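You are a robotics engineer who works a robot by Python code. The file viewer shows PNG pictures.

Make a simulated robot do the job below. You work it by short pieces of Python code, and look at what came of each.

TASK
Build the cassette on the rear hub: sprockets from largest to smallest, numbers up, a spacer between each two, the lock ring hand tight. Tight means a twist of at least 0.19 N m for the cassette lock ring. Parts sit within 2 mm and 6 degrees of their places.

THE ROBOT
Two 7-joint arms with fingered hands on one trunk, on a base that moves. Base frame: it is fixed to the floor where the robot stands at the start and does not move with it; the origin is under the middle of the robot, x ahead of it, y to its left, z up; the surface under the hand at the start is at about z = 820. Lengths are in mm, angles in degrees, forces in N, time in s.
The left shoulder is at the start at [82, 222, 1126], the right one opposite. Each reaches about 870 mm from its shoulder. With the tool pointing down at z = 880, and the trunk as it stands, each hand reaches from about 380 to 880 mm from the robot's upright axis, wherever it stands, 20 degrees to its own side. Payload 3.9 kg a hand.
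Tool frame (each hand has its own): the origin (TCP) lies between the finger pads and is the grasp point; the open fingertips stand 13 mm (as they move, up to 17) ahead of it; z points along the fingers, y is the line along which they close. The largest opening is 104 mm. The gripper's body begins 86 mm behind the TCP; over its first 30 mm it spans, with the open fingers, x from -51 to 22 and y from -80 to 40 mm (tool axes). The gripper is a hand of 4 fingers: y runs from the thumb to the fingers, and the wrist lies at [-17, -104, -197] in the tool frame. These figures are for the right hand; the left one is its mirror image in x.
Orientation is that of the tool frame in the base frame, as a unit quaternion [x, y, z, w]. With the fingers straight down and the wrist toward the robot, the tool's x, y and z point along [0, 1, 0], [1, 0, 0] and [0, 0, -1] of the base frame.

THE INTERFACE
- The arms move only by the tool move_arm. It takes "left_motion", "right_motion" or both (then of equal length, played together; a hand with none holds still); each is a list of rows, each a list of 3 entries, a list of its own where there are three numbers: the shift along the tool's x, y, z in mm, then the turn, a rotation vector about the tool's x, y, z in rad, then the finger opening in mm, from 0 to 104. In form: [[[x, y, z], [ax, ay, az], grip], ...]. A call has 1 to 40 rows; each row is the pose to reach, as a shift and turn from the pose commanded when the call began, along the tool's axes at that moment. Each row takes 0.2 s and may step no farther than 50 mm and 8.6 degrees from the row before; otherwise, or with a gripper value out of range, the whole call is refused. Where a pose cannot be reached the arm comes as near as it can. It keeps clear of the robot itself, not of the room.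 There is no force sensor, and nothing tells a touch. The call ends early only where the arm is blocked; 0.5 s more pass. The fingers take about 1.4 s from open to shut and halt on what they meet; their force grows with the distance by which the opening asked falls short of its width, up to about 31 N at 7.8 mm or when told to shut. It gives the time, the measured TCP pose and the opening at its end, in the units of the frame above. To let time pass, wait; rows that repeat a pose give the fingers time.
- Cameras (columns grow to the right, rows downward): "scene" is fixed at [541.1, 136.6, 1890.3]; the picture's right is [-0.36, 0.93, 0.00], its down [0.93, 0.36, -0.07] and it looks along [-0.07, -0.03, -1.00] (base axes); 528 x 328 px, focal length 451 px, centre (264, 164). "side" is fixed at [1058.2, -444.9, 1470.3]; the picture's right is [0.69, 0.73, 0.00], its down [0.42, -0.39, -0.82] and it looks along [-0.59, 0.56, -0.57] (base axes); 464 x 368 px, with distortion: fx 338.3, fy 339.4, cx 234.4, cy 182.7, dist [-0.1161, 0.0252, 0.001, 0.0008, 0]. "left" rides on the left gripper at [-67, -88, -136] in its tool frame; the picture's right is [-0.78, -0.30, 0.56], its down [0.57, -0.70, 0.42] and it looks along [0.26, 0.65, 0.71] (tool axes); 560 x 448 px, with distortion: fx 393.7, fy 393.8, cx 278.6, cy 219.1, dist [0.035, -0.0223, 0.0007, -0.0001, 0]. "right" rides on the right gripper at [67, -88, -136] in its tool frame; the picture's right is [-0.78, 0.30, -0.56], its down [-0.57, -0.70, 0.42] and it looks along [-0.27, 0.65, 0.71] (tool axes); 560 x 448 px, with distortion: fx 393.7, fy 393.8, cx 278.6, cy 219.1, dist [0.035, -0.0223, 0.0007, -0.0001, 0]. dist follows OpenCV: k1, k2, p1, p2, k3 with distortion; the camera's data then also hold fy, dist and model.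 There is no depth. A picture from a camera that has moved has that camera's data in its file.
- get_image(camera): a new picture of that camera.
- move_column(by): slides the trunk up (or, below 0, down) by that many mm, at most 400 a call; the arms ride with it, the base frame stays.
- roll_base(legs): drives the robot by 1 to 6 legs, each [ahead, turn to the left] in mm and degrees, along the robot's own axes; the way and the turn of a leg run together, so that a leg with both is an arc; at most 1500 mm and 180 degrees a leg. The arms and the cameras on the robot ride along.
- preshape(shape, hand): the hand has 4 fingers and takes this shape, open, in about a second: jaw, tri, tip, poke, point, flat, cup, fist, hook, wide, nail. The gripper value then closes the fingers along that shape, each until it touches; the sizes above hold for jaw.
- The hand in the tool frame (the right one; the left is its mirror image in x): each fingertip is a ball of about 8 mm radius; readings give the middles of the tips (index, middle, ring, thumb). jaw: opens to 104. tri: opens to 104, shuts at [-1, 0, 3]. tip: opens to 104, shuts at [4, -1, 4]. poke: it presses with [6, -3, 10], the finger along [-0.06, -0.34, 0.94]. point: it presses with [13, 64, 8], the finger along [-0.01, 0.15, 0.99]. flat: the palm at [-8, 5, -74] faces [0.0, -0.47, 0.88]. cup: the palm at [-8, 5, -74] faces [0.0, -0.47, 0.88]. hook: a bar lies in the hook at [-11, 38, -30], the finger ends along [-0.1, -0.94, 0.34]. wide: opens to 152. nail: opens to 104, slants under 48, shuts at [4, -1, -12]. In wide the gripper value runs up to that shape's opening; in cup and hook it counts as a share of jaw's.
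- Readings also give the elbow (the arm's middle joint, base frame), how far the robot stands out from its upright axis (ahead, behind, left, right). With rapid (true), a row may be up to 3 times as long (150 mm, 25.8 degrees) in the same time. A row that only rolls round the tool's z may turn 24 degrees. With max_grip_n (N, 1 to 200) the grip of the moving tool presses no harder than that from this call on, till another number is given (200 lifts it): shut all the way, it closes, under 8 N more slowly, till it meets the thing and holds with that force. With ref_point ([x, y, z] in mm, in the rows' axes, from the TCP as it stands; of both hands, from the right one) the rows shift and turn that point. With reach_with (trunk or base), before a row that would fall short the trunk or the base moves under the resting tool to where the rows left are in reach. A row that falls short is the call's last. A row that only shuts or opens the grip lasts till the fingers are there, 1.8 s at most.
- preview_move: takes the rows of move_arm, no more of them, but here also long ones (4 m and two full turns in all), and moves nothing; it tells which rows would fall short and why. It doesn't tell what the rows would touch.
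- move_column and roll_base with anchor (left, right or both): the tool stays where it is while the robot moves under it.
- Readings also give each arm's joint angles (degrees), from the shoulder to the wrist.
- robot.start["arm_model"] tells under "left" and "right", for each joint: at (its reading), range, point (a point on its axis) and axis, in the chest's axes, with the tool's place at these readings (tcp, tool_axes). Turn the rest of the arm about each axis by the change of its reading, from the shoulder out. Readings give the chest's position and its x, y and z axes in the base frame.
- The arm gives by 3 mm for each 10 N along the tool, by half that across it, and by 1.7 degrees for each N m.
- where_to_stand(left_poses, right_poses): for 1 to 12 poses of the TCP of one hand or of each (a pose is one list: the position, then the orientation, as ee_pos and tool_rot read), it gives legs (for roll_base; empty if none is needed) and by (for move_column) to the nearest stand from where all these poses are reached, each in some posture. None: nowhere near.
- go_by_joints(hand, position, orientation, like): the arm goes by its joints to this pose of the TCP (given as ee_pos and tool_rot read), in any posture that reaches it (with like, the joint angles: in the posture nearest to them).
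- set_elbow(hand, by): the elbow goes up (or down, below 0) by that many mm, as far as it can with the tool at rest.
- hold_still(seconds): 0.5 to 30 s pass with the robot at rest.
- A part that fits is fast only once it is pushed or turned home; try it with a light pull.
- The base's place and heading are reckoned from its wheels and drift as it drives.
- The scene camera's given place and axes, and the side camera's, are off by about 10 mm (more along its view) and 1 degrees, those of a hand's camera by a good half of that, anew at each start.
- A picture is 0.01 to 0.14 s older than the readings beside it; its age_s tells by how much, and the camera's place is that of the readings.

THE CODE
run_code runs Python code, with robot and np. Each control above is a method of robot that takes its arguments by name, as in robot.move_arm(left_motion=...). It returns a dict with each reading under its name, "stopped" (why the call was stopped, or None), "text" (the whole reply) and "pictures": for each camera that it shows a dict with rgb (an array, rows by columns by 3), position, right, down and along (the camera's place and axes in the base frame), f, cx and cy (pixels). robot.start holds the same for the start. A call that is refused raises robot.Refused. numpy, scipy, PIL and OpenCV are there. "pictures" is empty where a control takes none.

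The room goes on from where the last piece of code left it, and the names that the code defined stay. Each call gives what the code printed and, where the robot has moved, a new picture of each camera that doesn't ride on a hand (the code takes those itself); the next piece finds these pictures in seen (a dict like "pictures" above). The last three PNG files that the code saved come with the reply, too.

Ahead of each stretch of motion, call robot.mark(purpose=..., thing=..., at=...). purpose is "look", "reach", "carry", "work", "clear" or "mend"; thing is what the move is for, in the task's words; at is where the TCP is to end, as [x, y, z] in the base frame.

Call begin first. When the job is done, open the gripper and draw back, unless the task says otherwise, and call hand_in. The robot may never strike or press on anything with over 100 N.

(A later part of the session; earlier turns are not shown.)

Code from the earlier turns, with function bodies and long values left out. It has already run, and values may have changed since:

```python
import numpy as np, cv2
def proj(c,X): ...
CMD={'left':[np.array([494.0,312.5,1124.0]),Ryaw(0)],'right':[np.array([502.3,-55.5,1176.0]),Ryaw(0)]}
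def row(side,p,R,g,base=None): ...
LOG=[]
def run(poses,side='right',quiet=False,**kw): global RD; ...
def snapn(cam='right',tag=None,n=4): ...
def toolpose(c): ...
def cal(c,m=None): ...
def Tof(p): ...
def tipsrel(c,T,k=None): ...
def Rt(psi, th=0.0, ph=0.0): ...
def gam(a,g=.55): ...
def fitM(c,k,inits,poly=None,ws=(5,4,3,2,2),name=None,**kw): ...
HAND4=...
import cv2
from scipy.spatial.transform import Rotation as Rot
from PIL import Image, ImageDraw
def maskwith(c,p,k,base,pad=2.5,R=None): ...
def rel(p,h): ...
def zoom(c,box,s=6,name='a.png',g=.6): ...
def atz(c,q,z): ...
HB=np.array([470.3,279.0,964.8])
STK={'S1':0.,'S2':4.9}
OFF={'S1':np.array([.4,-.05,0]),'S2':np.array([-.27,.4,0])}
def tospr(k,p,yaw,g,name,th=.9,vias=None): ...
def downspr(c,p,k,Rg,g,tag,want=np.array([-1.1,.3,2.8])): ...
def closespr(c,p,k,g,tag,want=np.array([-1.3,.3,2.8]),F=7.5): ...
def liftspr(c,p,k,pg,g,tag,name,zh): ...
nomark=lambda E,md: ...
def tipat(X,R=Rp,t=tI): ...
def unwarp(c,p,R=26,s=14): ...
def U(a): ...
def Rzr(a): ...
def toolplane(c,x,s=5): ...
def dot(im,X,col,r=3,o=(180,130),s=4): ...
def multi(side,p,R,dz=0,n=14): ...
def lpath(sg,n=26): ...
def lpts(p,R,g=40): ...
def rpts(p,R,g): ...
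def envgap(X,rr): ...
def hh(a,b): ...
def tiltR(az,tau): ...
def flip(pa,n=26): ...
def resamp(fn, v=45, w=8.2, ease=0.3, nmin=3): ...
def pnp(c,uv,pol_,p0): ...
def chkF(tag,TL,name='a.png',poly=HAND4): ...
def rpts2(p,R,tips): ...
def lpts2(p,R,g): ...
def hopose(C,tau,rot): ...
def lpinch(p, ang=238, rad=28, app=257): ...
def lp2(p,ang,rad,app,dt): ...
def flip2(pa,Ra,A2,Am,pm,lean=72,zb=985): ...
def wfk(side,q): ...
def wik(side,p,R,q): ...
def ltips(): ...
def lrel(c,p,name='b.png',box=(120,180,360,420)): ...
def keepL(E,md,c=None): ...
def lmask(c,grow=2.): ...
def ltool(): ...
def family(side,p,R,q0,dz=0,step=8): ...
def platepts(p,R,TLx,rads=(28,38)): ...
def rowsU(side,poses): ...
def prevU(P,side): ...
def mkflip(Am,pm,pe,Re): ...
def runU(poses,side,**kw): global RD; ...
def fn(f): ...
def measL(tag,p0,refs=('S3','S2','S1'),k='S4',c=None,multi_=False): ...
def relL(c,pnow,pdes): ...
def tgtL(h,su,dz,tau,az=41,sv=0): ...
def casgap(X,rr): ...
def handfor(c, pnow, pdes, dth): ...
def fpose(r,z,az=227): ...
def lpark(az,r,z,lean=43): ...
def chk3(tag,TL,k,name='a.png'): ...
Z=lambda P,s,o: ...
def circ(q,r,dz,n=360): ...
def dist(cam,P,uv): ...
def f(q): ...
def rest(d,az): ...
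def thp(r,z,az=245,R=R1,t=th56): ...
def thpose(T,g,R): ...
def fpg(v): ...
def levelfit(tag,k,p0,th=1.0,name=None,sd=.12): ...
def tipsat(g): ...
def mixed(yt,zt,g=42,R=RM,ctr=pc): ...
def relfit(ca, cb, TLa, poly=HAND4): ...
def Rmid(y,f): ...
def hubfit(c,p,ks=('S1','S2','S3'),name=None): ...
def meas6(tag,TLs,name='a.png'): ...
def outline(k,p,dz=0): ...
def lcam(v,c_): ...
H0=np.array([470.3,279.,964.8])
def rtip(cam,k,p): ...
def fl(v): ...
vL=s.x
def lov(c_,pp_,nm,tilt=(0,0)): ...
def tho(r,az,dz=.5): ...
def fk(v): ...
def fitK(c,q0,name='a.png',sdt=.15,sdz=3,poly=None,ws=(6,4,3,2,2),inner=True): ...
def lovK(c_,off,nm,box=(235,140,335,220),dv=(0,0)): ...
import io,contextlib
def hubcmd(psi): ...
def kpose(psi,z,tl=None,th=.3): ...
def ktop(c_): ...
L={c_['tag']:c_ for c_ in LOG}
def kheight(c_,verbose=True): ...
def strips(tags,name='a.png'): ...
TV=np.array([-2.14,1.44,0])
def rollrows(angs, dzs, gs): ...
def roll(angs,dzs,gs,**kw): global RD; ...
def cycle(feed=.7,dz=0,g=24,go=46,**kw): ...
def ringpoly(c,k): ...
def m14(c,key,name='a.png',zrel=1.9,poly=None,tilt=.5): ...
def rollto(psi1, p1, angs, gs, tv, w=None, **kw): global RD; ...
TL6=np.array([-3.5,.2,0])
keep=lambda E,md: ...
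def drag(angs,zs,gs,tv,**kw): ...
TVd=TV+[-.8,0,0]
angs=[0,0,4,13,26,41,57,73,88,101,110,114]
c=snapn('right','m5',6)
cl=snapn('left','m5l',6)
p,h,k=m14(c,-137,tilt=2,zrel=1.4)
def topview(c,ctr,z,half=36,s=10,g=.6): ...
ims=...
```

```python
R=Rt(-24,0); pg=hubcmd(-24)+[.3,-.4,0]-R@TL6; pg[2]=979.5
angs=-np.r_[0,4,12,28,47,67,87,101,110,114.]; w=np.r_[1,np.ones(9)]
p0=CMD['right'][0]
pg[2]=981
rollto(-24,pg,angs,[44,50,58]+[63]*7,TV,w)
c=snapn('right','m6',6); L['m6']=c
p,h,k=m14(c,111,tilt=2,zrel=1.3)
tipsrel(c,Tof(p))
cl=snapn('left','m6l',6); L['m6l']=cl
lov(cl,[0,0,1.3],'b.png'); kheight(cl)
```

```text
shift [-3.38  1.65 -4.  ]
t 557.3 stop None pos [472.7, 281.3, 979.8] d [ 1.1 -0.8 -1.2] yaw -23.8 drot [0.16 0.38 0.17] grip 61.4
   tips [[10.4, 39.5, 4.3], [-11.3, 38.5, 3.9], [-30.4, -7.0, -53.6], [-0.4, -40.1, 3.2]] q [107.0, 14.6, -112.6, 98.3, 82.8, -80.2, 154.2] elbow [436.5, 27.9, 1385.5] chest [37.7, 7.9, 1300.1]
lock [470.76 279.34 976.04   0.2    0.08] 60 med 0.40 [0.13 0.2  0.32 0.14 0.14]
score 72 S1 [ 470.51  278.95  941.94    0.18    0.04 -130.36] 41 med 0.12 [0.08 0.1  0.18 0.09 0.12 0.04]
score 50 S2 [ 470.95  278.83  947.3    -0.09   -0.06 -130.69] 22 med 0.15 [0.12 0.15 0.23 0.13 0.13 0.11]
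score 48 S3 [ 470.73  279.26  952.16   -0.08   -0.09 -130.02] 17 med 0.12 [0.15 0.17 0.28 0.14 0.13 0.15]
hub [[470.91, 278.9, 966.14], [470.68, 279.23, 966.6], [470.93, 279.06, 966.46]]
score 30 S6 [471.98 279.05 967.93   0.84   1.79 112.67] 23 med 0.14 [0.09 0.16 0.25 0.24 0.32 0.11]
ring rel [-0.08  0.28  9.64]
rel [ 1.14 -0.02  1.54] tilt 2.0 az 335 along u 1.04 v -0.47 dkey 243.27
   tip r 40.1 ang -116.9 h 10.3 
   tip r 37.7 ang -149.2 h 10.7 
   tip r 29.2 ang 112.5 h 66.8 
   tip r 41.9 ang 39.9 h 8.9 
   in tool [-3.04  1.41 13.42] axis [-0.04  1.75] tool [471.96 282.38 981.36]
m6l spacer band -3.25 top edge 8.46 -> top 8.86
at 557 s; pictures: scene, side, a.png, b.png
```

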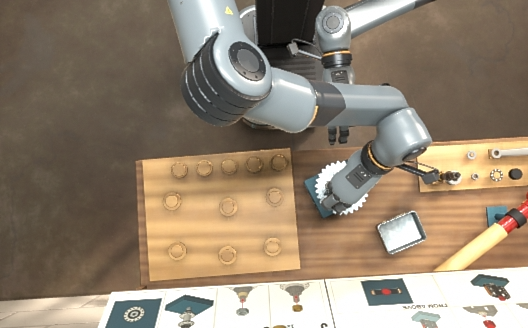

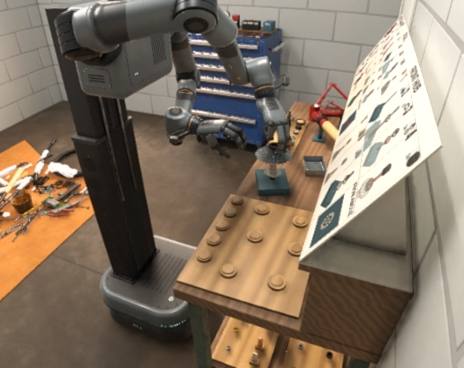

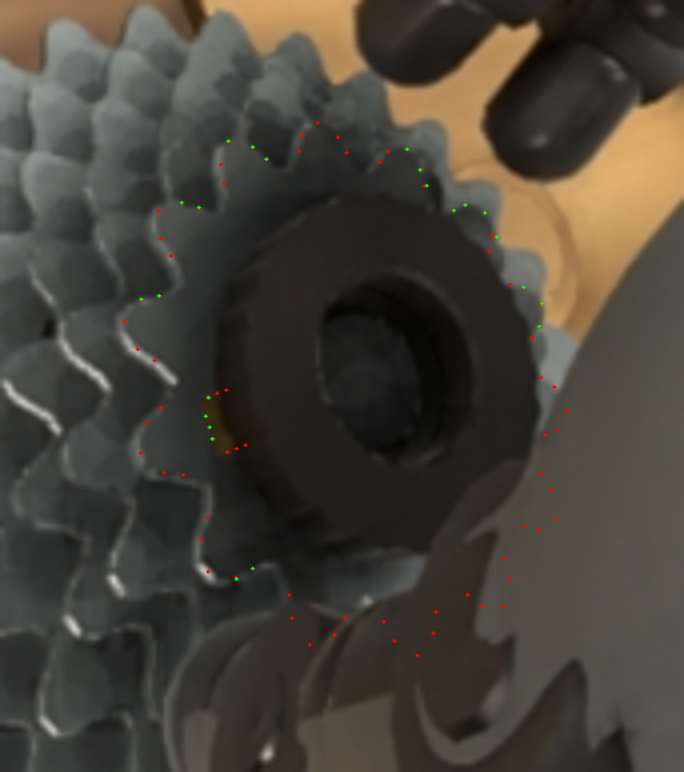

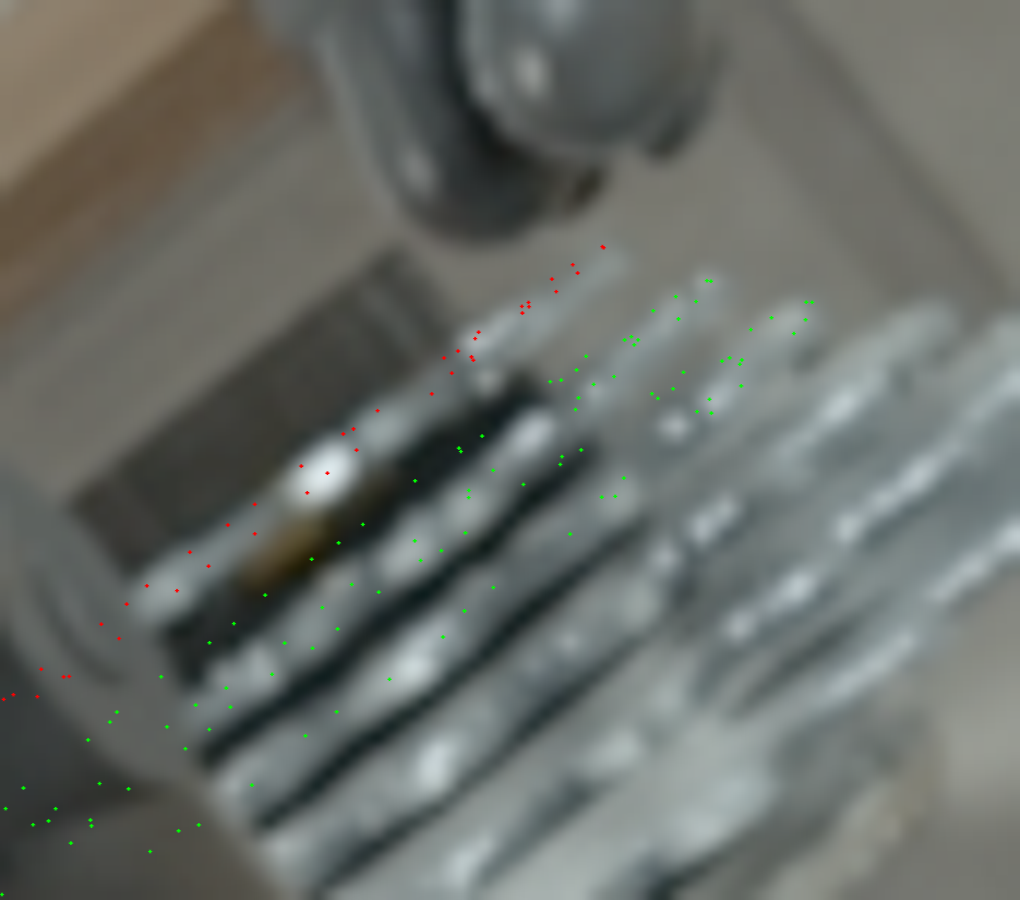

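```python
Ra=Rt(-24,-1.0); Rb=Rt(-24,0)
pg=hubcmd(-24)+[1.0,0,0]-Rb@TL6; pg[2]=970.5; print(pg,CMD['right'][0])
up=lambda z: np.r_[pg[:2],z]
run([(up(975.5),Ra,63),(up(971.3),Ra,63),(pg,Ra,62),(pg,Ra,44),(up(971.3),Rt(-24,-.4),44),(up(972.1),Rb,44)],max_grip_n=7)
c=snapn('right','m7',6); L['m7']=c
p,h,k=m14(c,112.7,tilt=2,zrel=1.9)
tipsrel(c,Tof(p))
cl=snapn('left','m7l',6); L['m7l']=cl
lov(cl,[1,0,1.9],'b.png'); kheight(cl)
```

```text
[472.29777973 282.47713041 970.5       ] [471.59777973 282.07713041 981.        ]
t 559.4 stop None pos [473.5, 282.3, 971.2] d [ 1.2 -0.2 -0.9] yaw -23.8 drot [0.13 0.22 0.17] grip 51.2
   tips [[10.2, 31.6, 3.9], [-11.0, 34.1, 4.0], [-29.9, -7.8, -60.6], [-0.1, -35.0, 2.5]] q [106.5, 13.4, -113.7, 97.2, 82.6, -79.2, 154.4] elbow [434.7, 31.5, 1378.7] chest [38.0, 7.6, 1300.4]
lock [470.75 280.62 977.04   0.04   0.01] 30 med 0.35 [0.23 0.4  0.65 0.15 0.15]
score 51 S1 [ 471.41  279.25  940.75    0.11   -0.03 -130.28] 30 med 0.13 [0.14 0.14 0.28 0.12 0.13 0.08]
score 50 S2 [ 471.37  279.41  946.69    0.04    0.01 -130.81] 18 med 0.11 [0.11 0.14 0.23 0.13 0.13 0.09]
score 43 S3 [ 471.04  280.12  952.28   -0.06    0.01 -130.09] 15 med 0.31 [0.18 0.19 0.31 0.14 0.14 0.17]
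hub [[471.81, 279.2, 964.95], [471.1, 279.81, 965.99], [471.24, 279.92, 966.58]]
score 21 S6 [471.8  279.19 967.82   0.4    2.68 109.93] 16 med 0.36 [0.16 0.22 0.3  0.57 0.42 0.19]
ring rel [-0.63  0.98 11.2 ]
rel [ 0.41 -0.45  1.98] tilt 2.7 az 351 along u 0.48 v 0.38 dkey 240.53
   tip r 35.4 ang -109.0 h 1.5 
   tip r 35.2 ang -144.2 h 1.2 
   tip r 28.1 ang 115.7 h 63.7 
   tip r 34.7 ang 39.0 h -0.0 
   in tool [-4.55 -0.57  3.86] axis [0.81 2.42] tool [474.16 283.11 971.68]
m7l spacer band -3.24 top edge 8.41 -> top 8.80
at 559 s; pictures: scene, side, a.png, b.png
```

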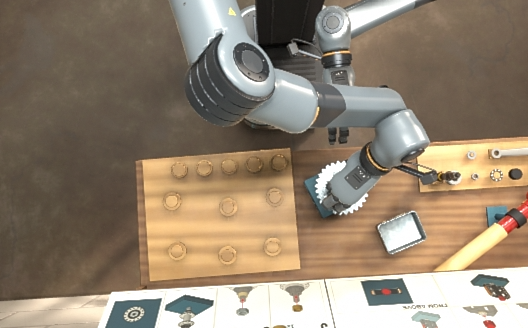

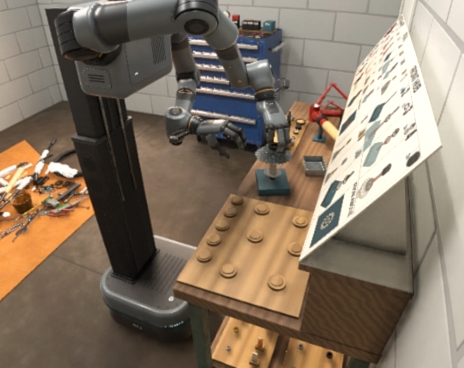

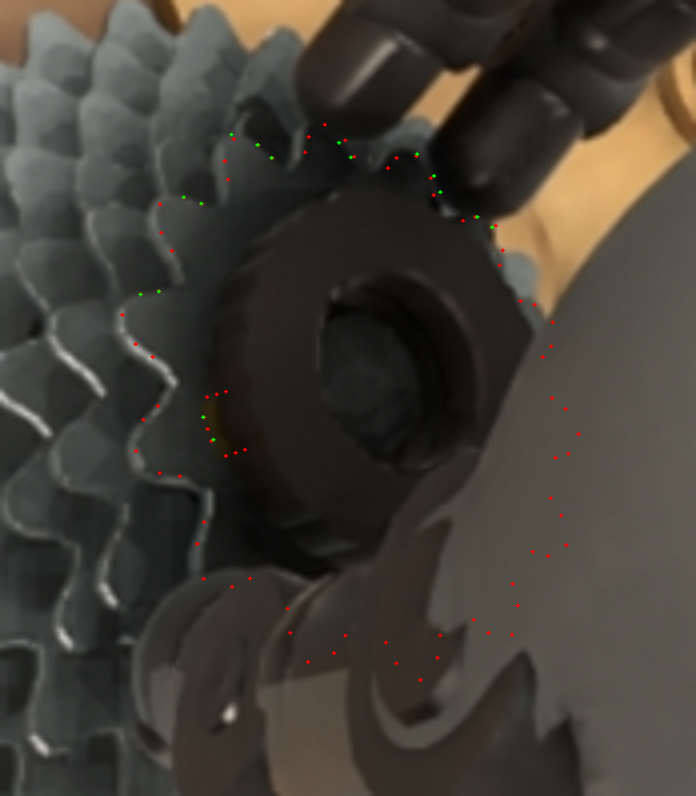

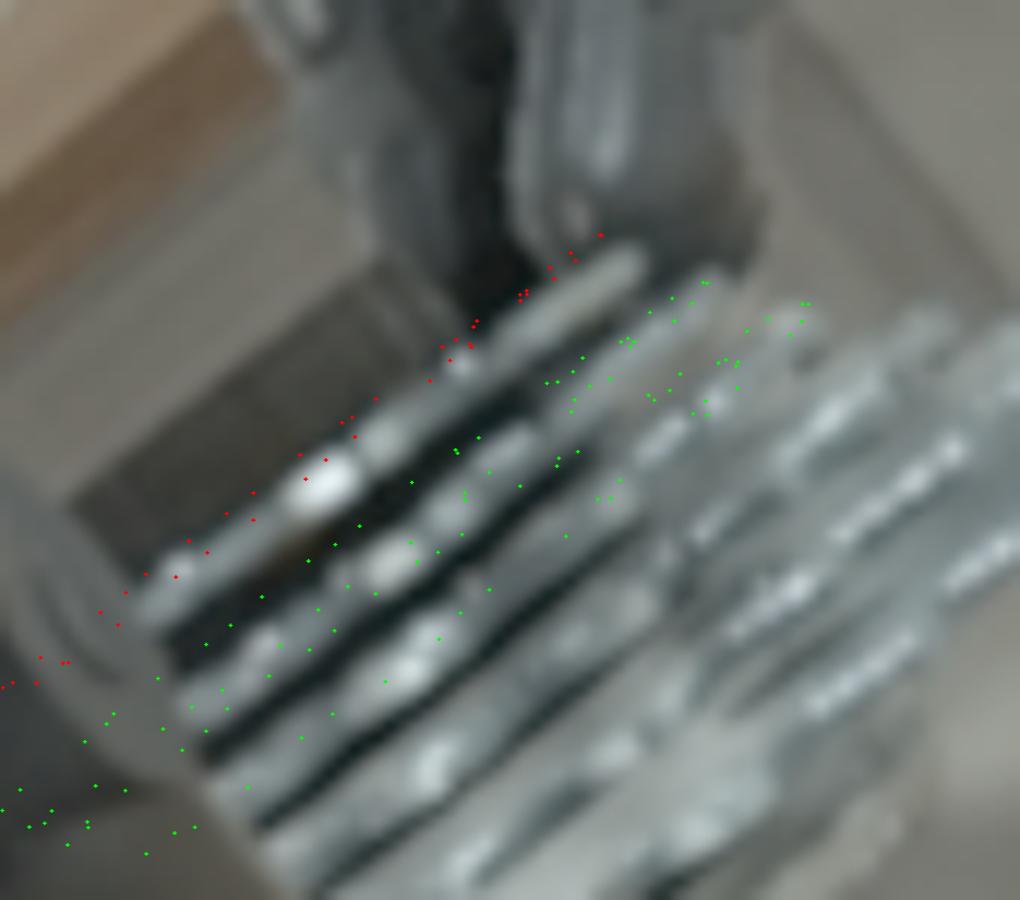

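```python
def tpose(psi,z,th,hub_in_tool):
    R=Rt(psi,th); p=hubcmd(psi)-Rt(psi,0)@np.r_[hub_in_tool,0]; 
    p=p-(R@[0,0,12.]-Rt(psi,0)@[0,0,12.]); p[2]=z; return p,R
p0,R0=CMD['right']
A0=np.array([-1.0,-.7]); A1=A0-2.0*np.array([.44,-.9])
P=[(p0,R0,58),(np.r_[p0[:2],978],Rt(-24,1),58)]
P+=[(*tpose(-24,983,2.5,A0),52),(*tpose(-24,983,2.5,A0),41),(*tpose(-24,980,2.5,A0),41),(*tpose(-24,978.2,2.5,A0),41),(*tpose(-24,978.2,2.5,A0),41)]
P+=[(*tpose(-23,978.2,2.5,(A0+A1)/2),41),(*tpose(-20,978.2,2.5,A1),41),(*tpose(-15,977.8,1.8,A1),41)]
run(P)
c=snapn('right','m8',6); L['m8']=c
p,h,k=m14(c,118,tilt=2,zrel=1.9)
tipsrel(c,Tof(p))
cl=snapn('left','m8l',6); L['m8l']=cl
lov(cl,[-1,1,1.9],'b.png'); kheight(cl)
```

```text
t 563.1 stop None pos [469.9, 281.0, 978.3] d [ 0.9 -0.3  0.5] yaw -14.8 drot [0.09 0.15 0.21] grip 41.0
   tips [[8.7, 28.1, 4.1], [-10.9, 28.4, 3.9], [-30.5, -6.6, -54.6], [0.1, -29.3, 2.9]] q [108.3, 15.2, -115.2, 102.4, 76.7, -77.0, 151.6] elbow [436.6, 26.3, 1391.4] chest [36.8, 7.1, 1300.6]
lock [471.67 279.17 974.08   0.11  -0.01] 48 med 0.57 [0.15 0.18 0.32 0.14 0.15]
score 55 S1 [ 471.55  278.78  939.8    -0.02   -0.02 -130.4 ] 29 med 0.13 [0.12 0.1  0.22 0.12 0.12 0.06]
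score 49 S2 [ 471.78  278.82  945.54   -0.02   -0.15 -130.51] 19 med 0.11 [0.15 0.11 0.23 0.14 0.13 0.12]
score 39 S3 [ 471.29  279.24  950.8    -0.     -0.06 -130.21] 14 med 0.14 [0.24 0.19 0.4  0.14 0.14 0.16]
hub [[471.95, 278.73, 964.0], [471.51, 279.22, 964.84], [471.49, 279.04, 965.1]]
score 25 S6 [471.25 279.32 966.83   1.07  -0.67 108.85] 17 med 0.15 [0.15 0.17 0.28 0.36 0.42 0.2 ]
ring rel [0.02 0.17 9.43]
rel [-0.41  0.32  2.18] tilt 1.3 az 238 along u -0.06 v 0.51 dkey 239.45
   tip r 29.4 ang -102.9 h 6.4 
   tip r 29.3 ang -141.9 h 7.0 
   tip r 29.0 ang 129.7 h 65.1 
   tip r 29.9 ang 52.9 h 6.6 
   in tool [-1.59  0.46 10.15] axis [-1.03  1.12] tool [470.95 281.02 976.97]
m8l spacer band -3.79 top edge 8.45 -> top 9.39
at 563 s; pictures: scene, side, a.png, b.png
```

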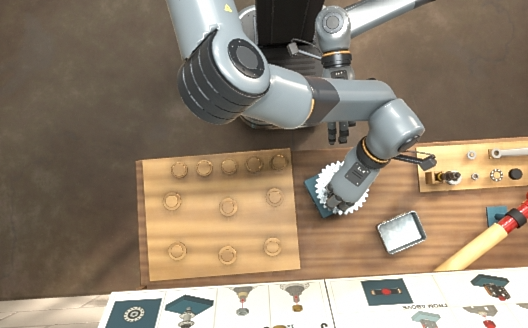

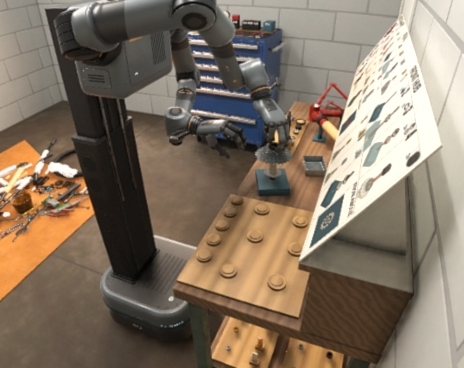

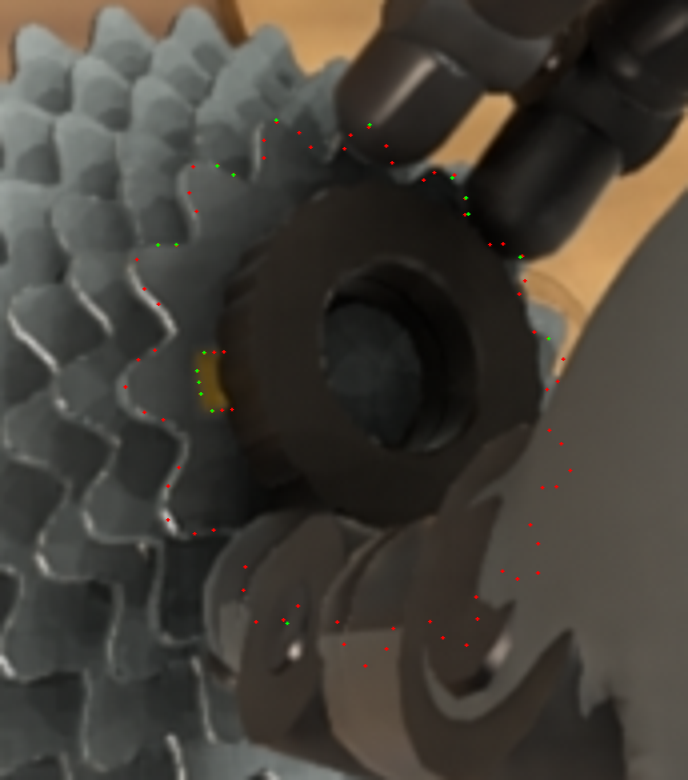

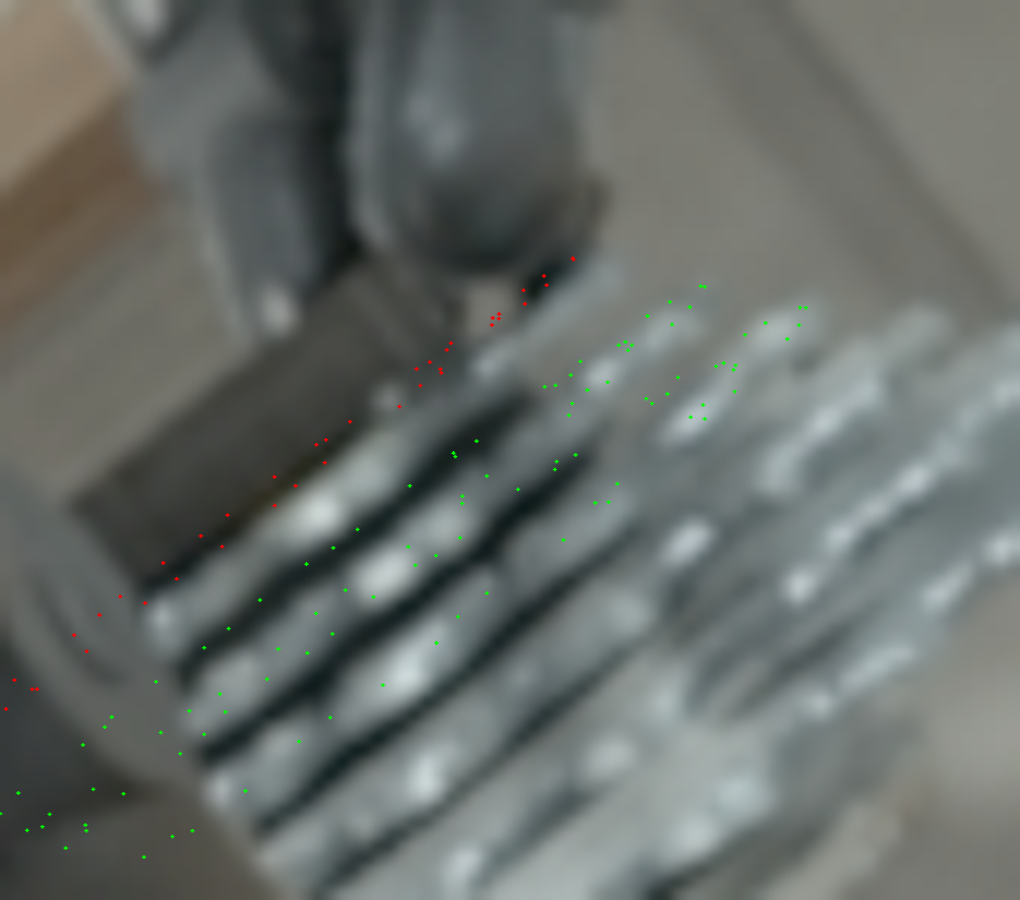

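```python
def strips2(tags,name='a.png',ref='m1l',z0=14,z1=-28):
    S=[]; cam=lcam(vL,L[ref]); a=np.arange(195,290,.5); zs=np.arange(z0,z1,-.05); pro=[]
    X=H0+np.stack([np.cos(np.radians(a))[None]*19.5+0*zs[:,None],np.sin(np.radians(a))[None]*19.5+0*zs[:,None],zs[:,None]+0*a[None]],-1); uv=proj(cam,X.reshape(-1,3)).reshape(len(zs),len(a),2).astype(np.float32)
    for t in tags:
        c_=L[t] if t in L else [x for x in LOG if x['tag']==t][-1]
        im=cv2.remap(gam(c_['rgb'],.5),uv[...,0],uv[...,1],cv2.INTER_CUBIC); pr=im[:,30:130].astype(float).mean((1,2)); g=-np.gradient(gaussian_filter1d(pr,4))
        mk=(zs>6.5)&(zs<12); i=np.argmax(np.where(mk,g,-9)); m2=np.abs(zs-zs[i])<.9; w=np.clip(g[m2]-.5*g[i],0,None); zt=(w*zs[m2]).sum()/w.sum()
        bands=[]
        for zc in (-8.2,-13.2):
            mk=np.abs(zs-zc)<1.8; w=np.clip(pr[mk].min()+12-pr[mk],0,None); bands.append((w*zs[mk]).sum()/w.sum())
        print(t,'top %.2f'%zt,np.round(bands,2),np.round(c_['position'],1))
        for z_ in range(z1,z0,2): im[min(len(zs)-1,int(round((z0-z_)/.05))),:10 if z_%10 else 30]=(255,0,0)
        S.append(im)
    Image.fromarray(np.hstack(S)).save(name)
from scipy.ndimage import gaussian_filter1d
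strips2(['m0l','m1l','m2l','m3l','m4l','m5l','m6l','m7l','m8l'])
```

```text
m0l top 8.84 [ -8.46 -13.44] [251.6  79.2 973.4]
m1l top 8.88 [ -8.46 -13.41] [251.8  79.1 973.4]
m2l top 8.85 [ -8.31 -13.39] [251.5  79.3 973.4]
m3l top 8.58 [ -8.8 -13.9] [250.9  78.8 973.1]
m4l top 8.79 [ -8.54 -13.54] [251.8  79.  973.1]
m5l top 8.76 [ -8.4  -13.45] [251.8  78.7 973.1]
m6l top 8.78 [ -8.53 -13.53] [251.6  79.  973.1]
m7l top 8.76 [ -8.35 -13.53] [251.8  78.8 973.1]
m8l top 8.72 [ -8.57 -13.63] [251.8  78.6 973.1]
at 563 s; pictures: a.png
```

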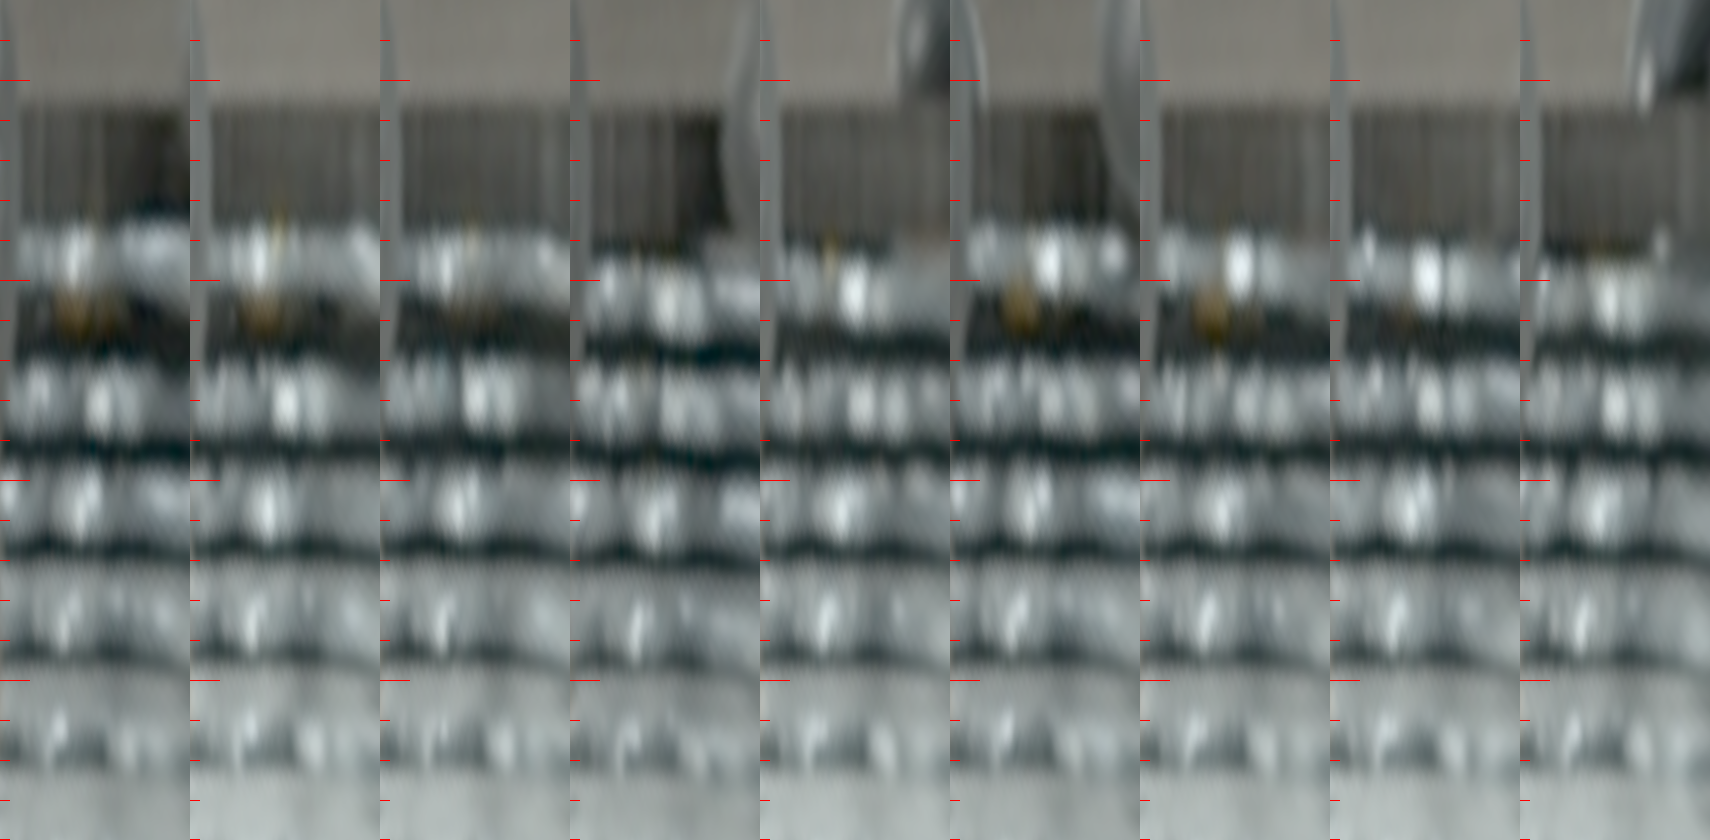

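```python
TH=np.array([0,-29.3,0.])
def thumbat(az,r,z,psi=-20,th=0.):
    R=Rt(psi,th); p=hubcmd(psi)+r*U(az)-R@TH; p[2]=z; return p,R
print(U(109))
p0,R0=CMD['right']
P=[(np.r_[p0[:2],981.5],Rt(-16,1),41)]
P+=[(*thumbat(145,30,983,-18,.5),41),(*thumbat(122,30,983),41),(*thumbat(109.5,29,982),41),(*thumbat(109,28.6,979),41),(*thumbat(109,28.6,977.2),41),(*thumbat(109,28.6,977.2),41)]
P+=[(*thumbat(109,29.6,977.2),41),(*thumbat(109,30.6,977.1),41)]
run(P)
c=snapn('right','m9',6); L['m9']=c
p,h,k=m14(c,109,tilt=2,zrel=1.9)
tipsrel(c,Tof(p))
cl=snapn('left','m9l',6); L['m9l']=cl
lov(cl,[-.5,1.4,1.9],'b.png'); strips2(['m1l','m4l','m8l','m9l'],'c.png',z1=-16)
```

```text
[-0.32556815  0.94551858  0.        ]
t 565.2 stop None pos [489.2, 297.8, 976.9] d [ 1.6 -0.3 -0.2] yaw -19.8 drot [-0.09 -0.07  0.21] grip 41.0
   tips [[8.7, 28.1, 4.1], [-10.9, 28.4, 3.9], [-30.5, -6.6, -54.6], [0.1, -29.3, 2.9]] q [107.2, 13.2, -114.0, 94.2, 81.7, -77.5, 148.6] elbow [431.3, 33.0, 1378.8] chest [37.0, 7.9, 1298.3]
lock [472.68 276.11 970.78   0.01   0.02] 10 med 0.47 [0.91 1.67 2.4  0.15 0.15]
score 47 S1 [ 471.27  278.05  939.49    0.04   -0.03 -130.46] 23 med 0.09 [0.15 0.2  0.35 0.12 0.14 0.08]
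score 39 S2 [ 471.1   278.62  946.16   -0.08    0.02 -131.18] 15 med 0.24 [0.22 0.25 0.43 0.14 0.15 0.17]
score 31 S3 [ 471.97  278.56  950.2    -0.02   -0.01 -129.5 ] 14 med 0.13 [0.23 0.32 0.49 0.14 0.15 0.18]
hub [[471.67, 278.0, 963.69], [470.83, 279.02, 965.46], [472.17, 278.36, 964.5]]
score 17 S6 [470.8  279.88 966.54  -0.86  -1.11 108.6 ] 14 med 0.10 [0.14 0.23 0.29 0.63 0.46 0.23]
ring rel [ 1.12 -2.35  6.23]
rel [-0.75  1.42  1.99] tilt 1.4 az 142 along u 1.46 v 0.66 dkey 239.20
   tip r 50.8 ang -90.7 h 4.8 
   tip r 42.1 ang -112.6 h 4.9 
   tip r 10.9 ang -179.4 h 64.0 
   tip r 28.3 ang -1.1 h 7.2 
   in tool [-22.41 -12.01   9.63] axis [ 0.32 -1.27] tool [489.69 296.93 976.14]
m1l top 8.88 [ -8.46 -13.41] [251.8  79.1 973.4]
m4l top 8.79 [ -8.54 -13.54] [251.8  79.  973.1]
m8l top 8.72 [ -8.57 -13.63] [251.8  78.6 973.1]
m9l top 8.82 [ -8.45 -13.49] [251.7  79.  973.1]
at 565 s; pictures: scene, side, a.png, b.png, c.png
```

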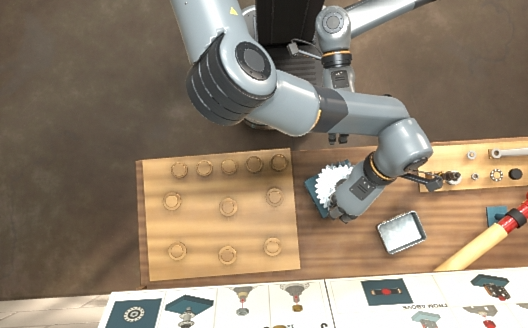

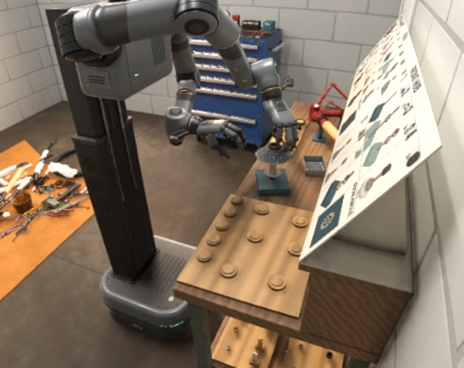

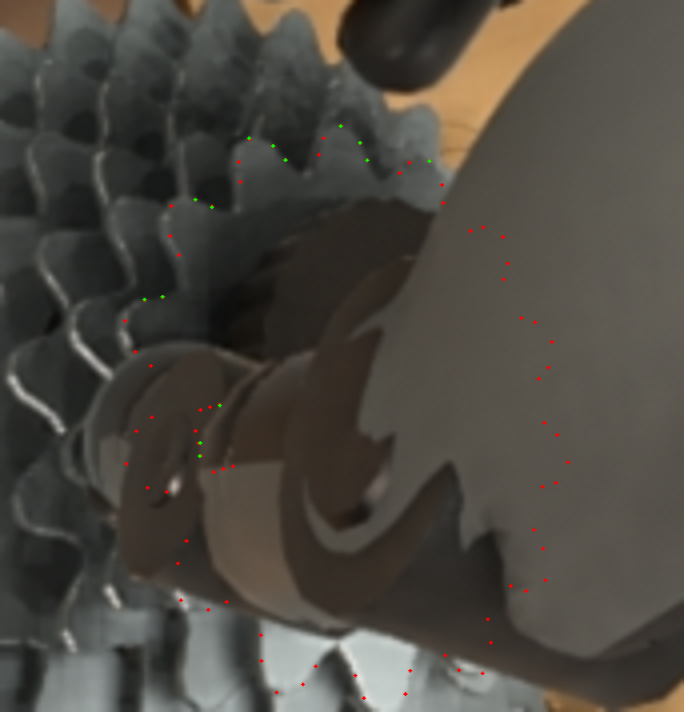

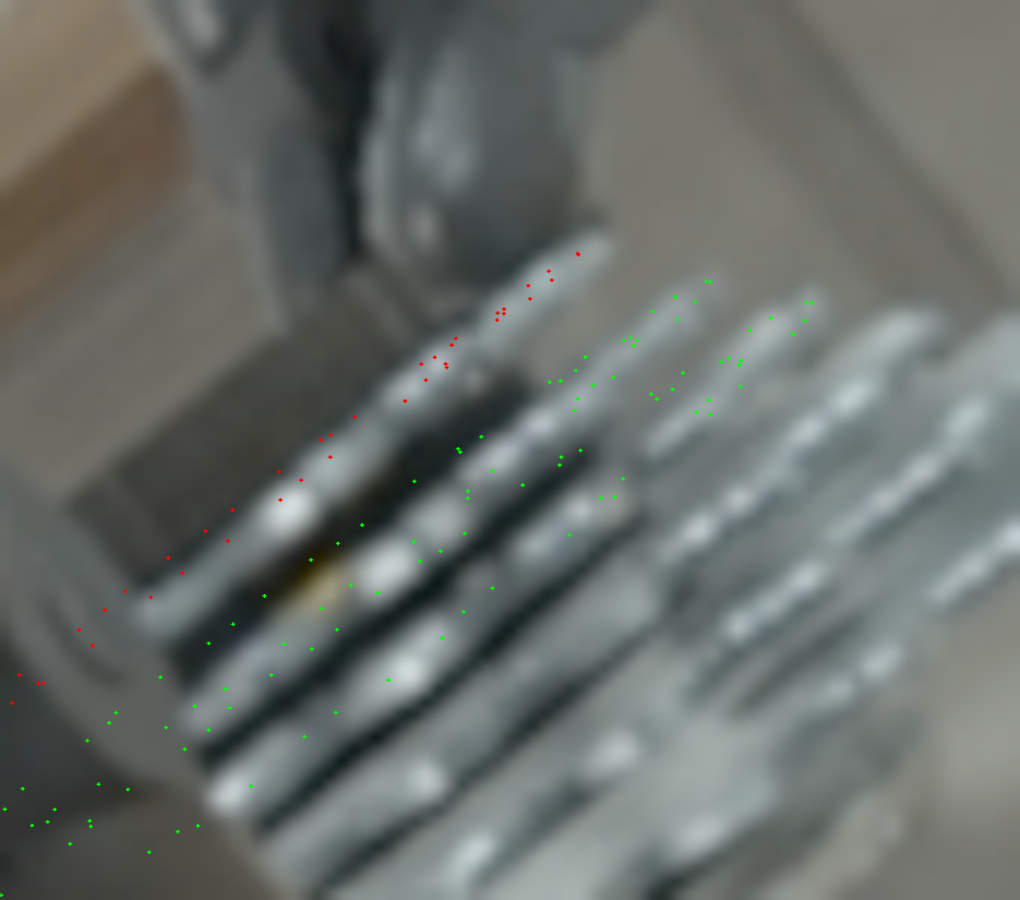

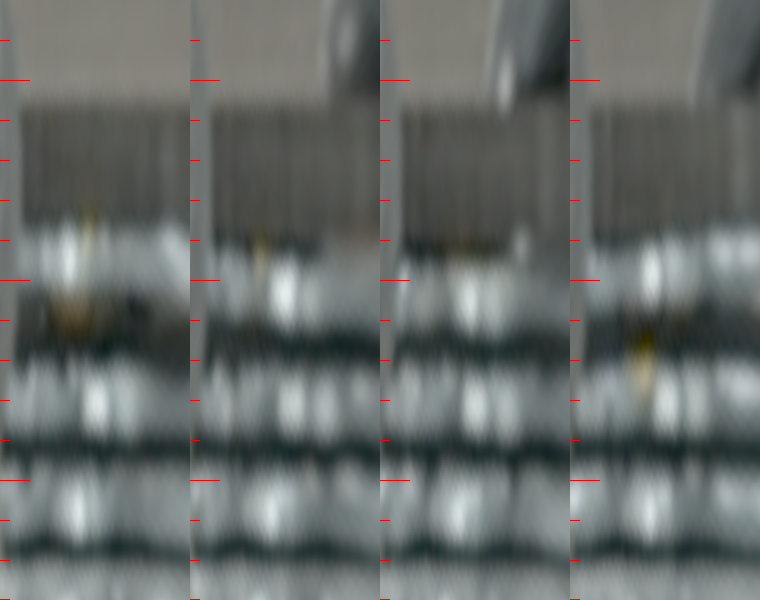

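```python
def m14b(c,key,zrel=1.9,tl=(0,0),tsd=1.,name='a.png',zsd=.1,extra=None):
    # heights tied: rim height from the readings, stack and 14T at their known heights over it
    cam=cal(c); zr=965.6+(toolpose(c)[0][2]-c['rd']['right_ee_pos'][2])*0-.3; out=[]
    pl0=ringpoly(c,np.r_[HB[:2]+[.8,0],zr+8.9])
    for k in ('S1','S2','S3'):
        z=zr-24.2+STK[k]
        pls=[maskwith(c,np.r_[HB[:2]+[.8,0],zr-24.2+STK[k2],0,0,0],k2,None,1.2).astype(np.float32) for k2 in STK if STK[k2]>STK[k]]+[pl0]
        keep=lambda E,md: np.array([all(cv2.pointPolygonTest(pl,(float(u),float(v)),False)<0 for pl in pls) for u,v in E['m']])
        with contextlib.redirect_stdout(io.StringIO()):
            q=fitM(c,k,[[HB[0]+dx,HB[1]+dy,z,0,0,-130.5] for dx,dy in ((0,0),(-1.5,0),(1.5,0),(0,1.5),(0,-1.5))],poly=HAND4,prior=(np.array([*HB[:2],z,0,0,-130.5]),np.array([9,9,.02,.05,.05,2])),keep=keep)
        out.append(q[:3]+OFF[k])
    print('hub',np.round(out,2)[:,:2].tolist()); h=np.r_[np.mean(out,0)[:2],zr]
    pl=ringpoly(c,np.r_[h[:2],zr+8.9]); keep=lambda E,md: np.array([cv2.pointPolygonTest(pl,(float(u),float(v)),False)<0 for u,v in E['m']])&(extra(E) if extra else True)
    st=[[h[0]+dx,h[1]+dy,h[2]+zrel,*tl,key+dk] for dx,dy in ((0,0),(-1.5,0),(1.5,0),(0,1.5),(0,-1.5)) for dk in (-8,-4,0,4,8)]
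    p=fitM(c,'S6',st,poly=HAND4,prior=(np.array([*h[:2],h[2]+zrel,*tl,key]),np.array([9,9,zsd,tsd,tsd,20])),keep=keep,name=name)
    rel(p,np.r_[h,0,0,-130.6]); return p,h
import contextlib,io
p,h=m14b(L['m1'],72,1.9,(0,0),.2,None)
p,h=m14b(L['m4'],109,1.3,(2.3,.8),.3,None)
p,h=m14b(L['m8'],109,1.3,(2,-.8),.5,None)
p,h=m14b(L['m9'],109,1.5,(-.7,-1.2),.3,extra=lambda E:~E['face'])
```

```text
hub [[469.48, 279.17], [469.67, 279.19], [469.77, 279.13]]
score 27 S6 [470.13 277.59 967.22   0.03  -0.    72.47] 20 med 0.40 [0.08 0.1  0.1  0.16 0.18 0.13]
rel [ 0.49 -1.58  1.92] tilt 0.0 az 268 along u 1.57 v -0.54 dkey 203.07
hub [[471.84, 277.7], [472.33, 277.77], [472.03, 277.67]]
score 26 S6 [472.44 277.11 966.63   2.33   0.69 109.68] 18 med 0.16 [0.07 0.1  0.1  0.2  0.22 0.11]
rel [ 0.38 -0.6   1.33] tilt 2.4 az 287 along u 0.68 v -0.19 dkey 240.28
hub [[471.22, 279.24], [471.27, 279.38], [471.4, 279.12]]
score 25 S6 [471.44 279.51 966.65   2.16  -0.57 109.75] 16 med 0.16 [0.11 0.09 0.1  0.32 0.27 0.16]
rel [0.15 0.27 1.35] tilt 2.2 az 255 along u -0.29 v -0.08 dkey 240.35
hub [[470.85, 278.97], [470.9, 278.96], [471.73, 278.96]]
score 17 S6 [470.7  280.12 966.8   -0.74  -1.14 108.57] 13 med 0.06 [0.09 0.11 0.1  0.26 0.22 0.21]
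rel [-0.46  1.15  1.5 ] tilt 1.4 az 147 along u 1.01 v 0.72 dkey 239.17
at 565 s; pictures: a.png
```

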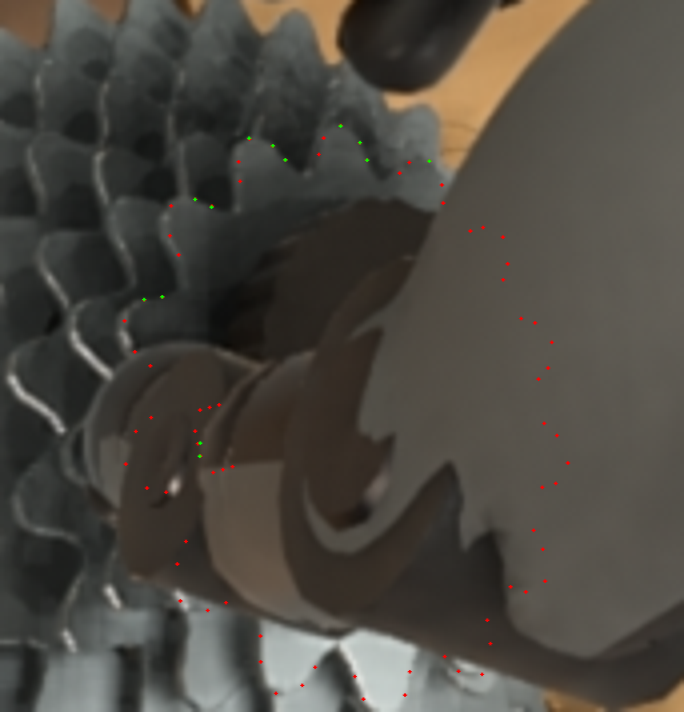

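```python
A0=np.array([-1.86,.59]); A1=np.array([-2.2,1.5])
P=[(*thumbat(109,30.6,981),41),(*thumbat(122,30.6,983.5,-22),41),(*thumbat(145,30.3,983.5,-24,.3),41),(*tpose(-24,982,.3,A0),41),(*tpose(-24,979.3,.3,A0),41),(*tpose(-24,977.7,.3,A0),41),(*tpose(-24,977.7,.3,A0),41)]
P+=[(*tpose(-24,977.7,.4,A1),41),(*tpose(-21,977.7,.5,A1),41),(*tpose(-15,977.7,.5,A1),41),(*tpose(-9,977.7,.5,A1),41)]
run(P)
c=snapn('right','m10',6); L['m10']=c
p,h=m14b(c,120,1.9,(0,0),1)
tipsrel(c,Tof(p))
cl=snapn('left','m10l',6); L['m10l']=cl
lov(cl,[-1.2,1.7,1.9],'b.png'); strips2(['m1l','m4l','m9l','m10l'],'c.png',z1=-16)
```

```text
t 567.9 stop None pos [469.3, 282.6, 976.2] d [ 0.6  1.1 -1.5] yaw -8.9 drot [-0.2   0.11  0.08] grip 41.0
   tips [[8.7, 28.1, 4.1], [-10.9, 28.4, 3.9], [-30.5, -6.6, -54.6], [0.1, -29.3, 2.9]] q [109.7, 17.1, -116.5, 105.1, 74.1, -73.0, 148.3] elbow [434.6, 20.7, 1393.9] chest [37.8, 6.8, 1297.0]
hub [[471.01, 279.55], [471.17, 279.62], [471.06, 279.34]]
score 30 S6 [470.01 280.46 967.19   0.7    1.38 110.7 ] 19 med 0.07 [0.09 0.08 0.1  0.3  0.27 0.15]
rel [-1.07  0.96  1.89] tilt 1.5 az 333 along u -1.39 v -0.37 dkey 241.30
   tip r 29.2 ang -99.5 h 7.3 
   tip r 29.3 ang -138.7 h 7.7 
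   tip r 30.2 ang 132.5 h 65.1 
   tip r 30.0 ang 57.8 h 6.6 
   in tool [-1.22  0.47 10.54] axis [-0.48  1.94] tool [469.65 281.75 977.73]
m1l top 8.88 [ -8.46 -13.41] [251.8  79.1 973.4]
m4l top 8.79 [ -8.54 -13.54] [251.8  79.  973.1]
m9l top 8.82 [ -8.45 -13.49] [251.7  79.  973.1]
m10l top 8.77 [ -8.46 -13.52] [251.8  78.6 973.1]
at 568 s; pictures: scene, side, a.png, b.png, c.png
```

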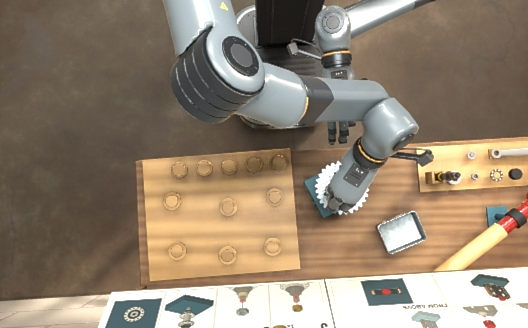

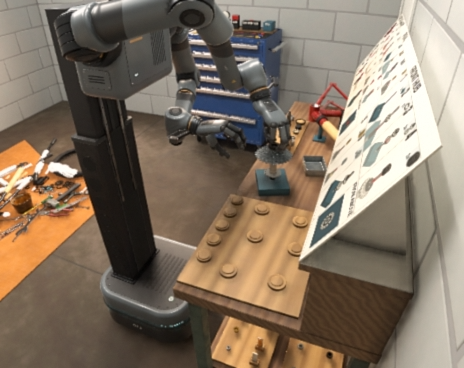

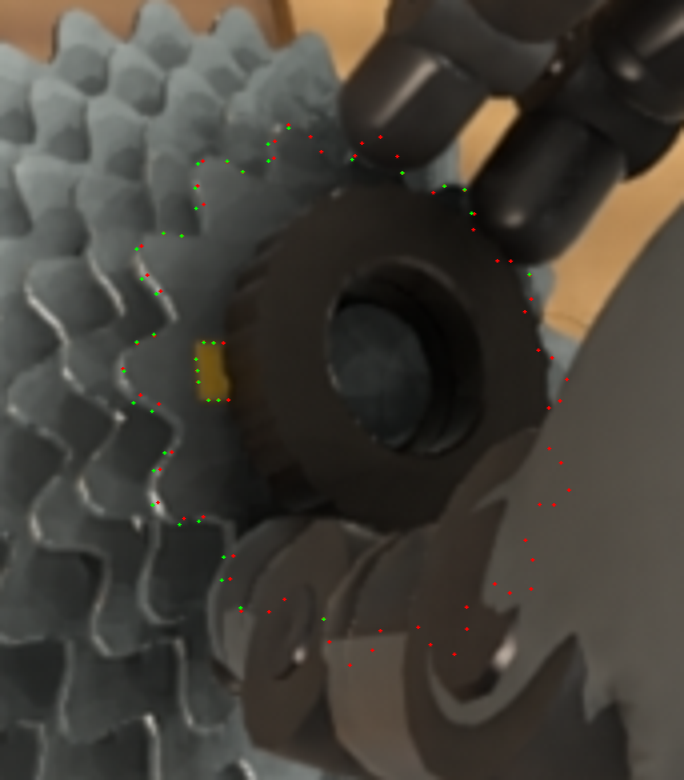

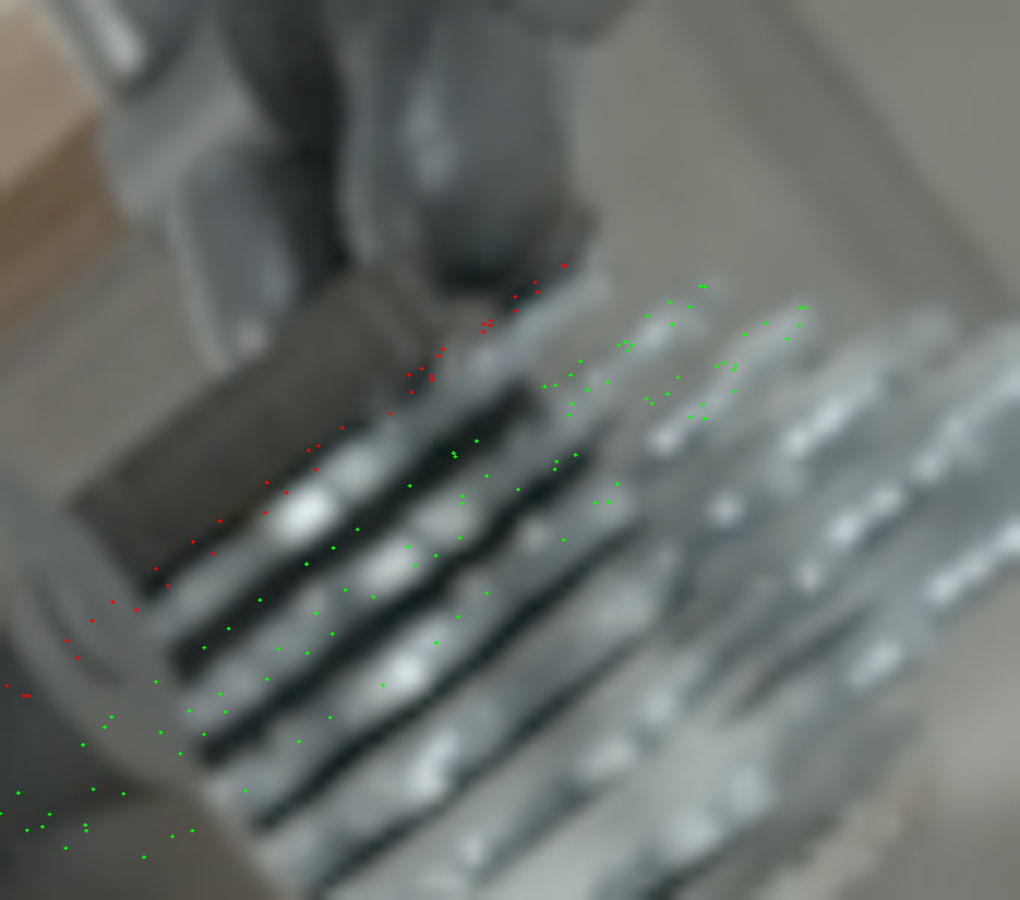

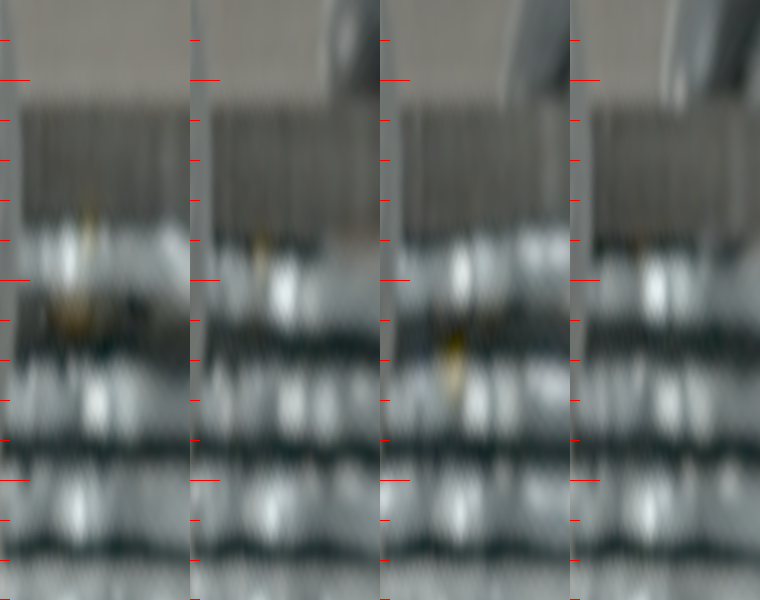

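```python
for j in robot.start['arm_model']['right']['joints'] if 'joints' in robot.start['arm_model']['right'] else []: print(j['range'])
print(robot.start['arm_model']['right'].keys() if hasattr(robot.start['arm_model']['right'],'keys') else '')
A=np.array([-1.0,.3])
rows=[row('right',*tpose(ps,982,0,A),41) for ps in list(range(0,160,5))]
r=robot.preview_move(right_motion=rows); print(r['text'])
rows=[row('right',*tpose(ps,982,0,A),41) for ps in list(range(-12,-80,-3))]
r=robot.preview_move(right_motion=rows); print(r['text'])
```

```text
dict_keys(['at', 'range', 'point', 'axis', 'slides', 'tcp', 'tool_axes'])
every row is in reach
right fingertips at the last pose, as now bent (base frame): [[440.0, 280.0, 977.0], [448.0, 298.0, 977.0], [488.0, 300.0, 1035.0], [495.0, 264.0, 978.0]]
right hand would fall short: row 23 (row 23: the arm would meet the robot's body; short by 0.0 mm and 4.0 degrees; another posture of the arm reaches the last pose; with reach_with the robot looks for a place from which the rows are in reach)
right fingertips at the last pose, as now bent (base frame): [[486.0, 254.0, 977.0], [467.0, 250.0, 977.0], [441.0, 280.0, 1035.0], [466.0, 308.0, 978.0]]
at 568 s; pictures: scene, side
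```

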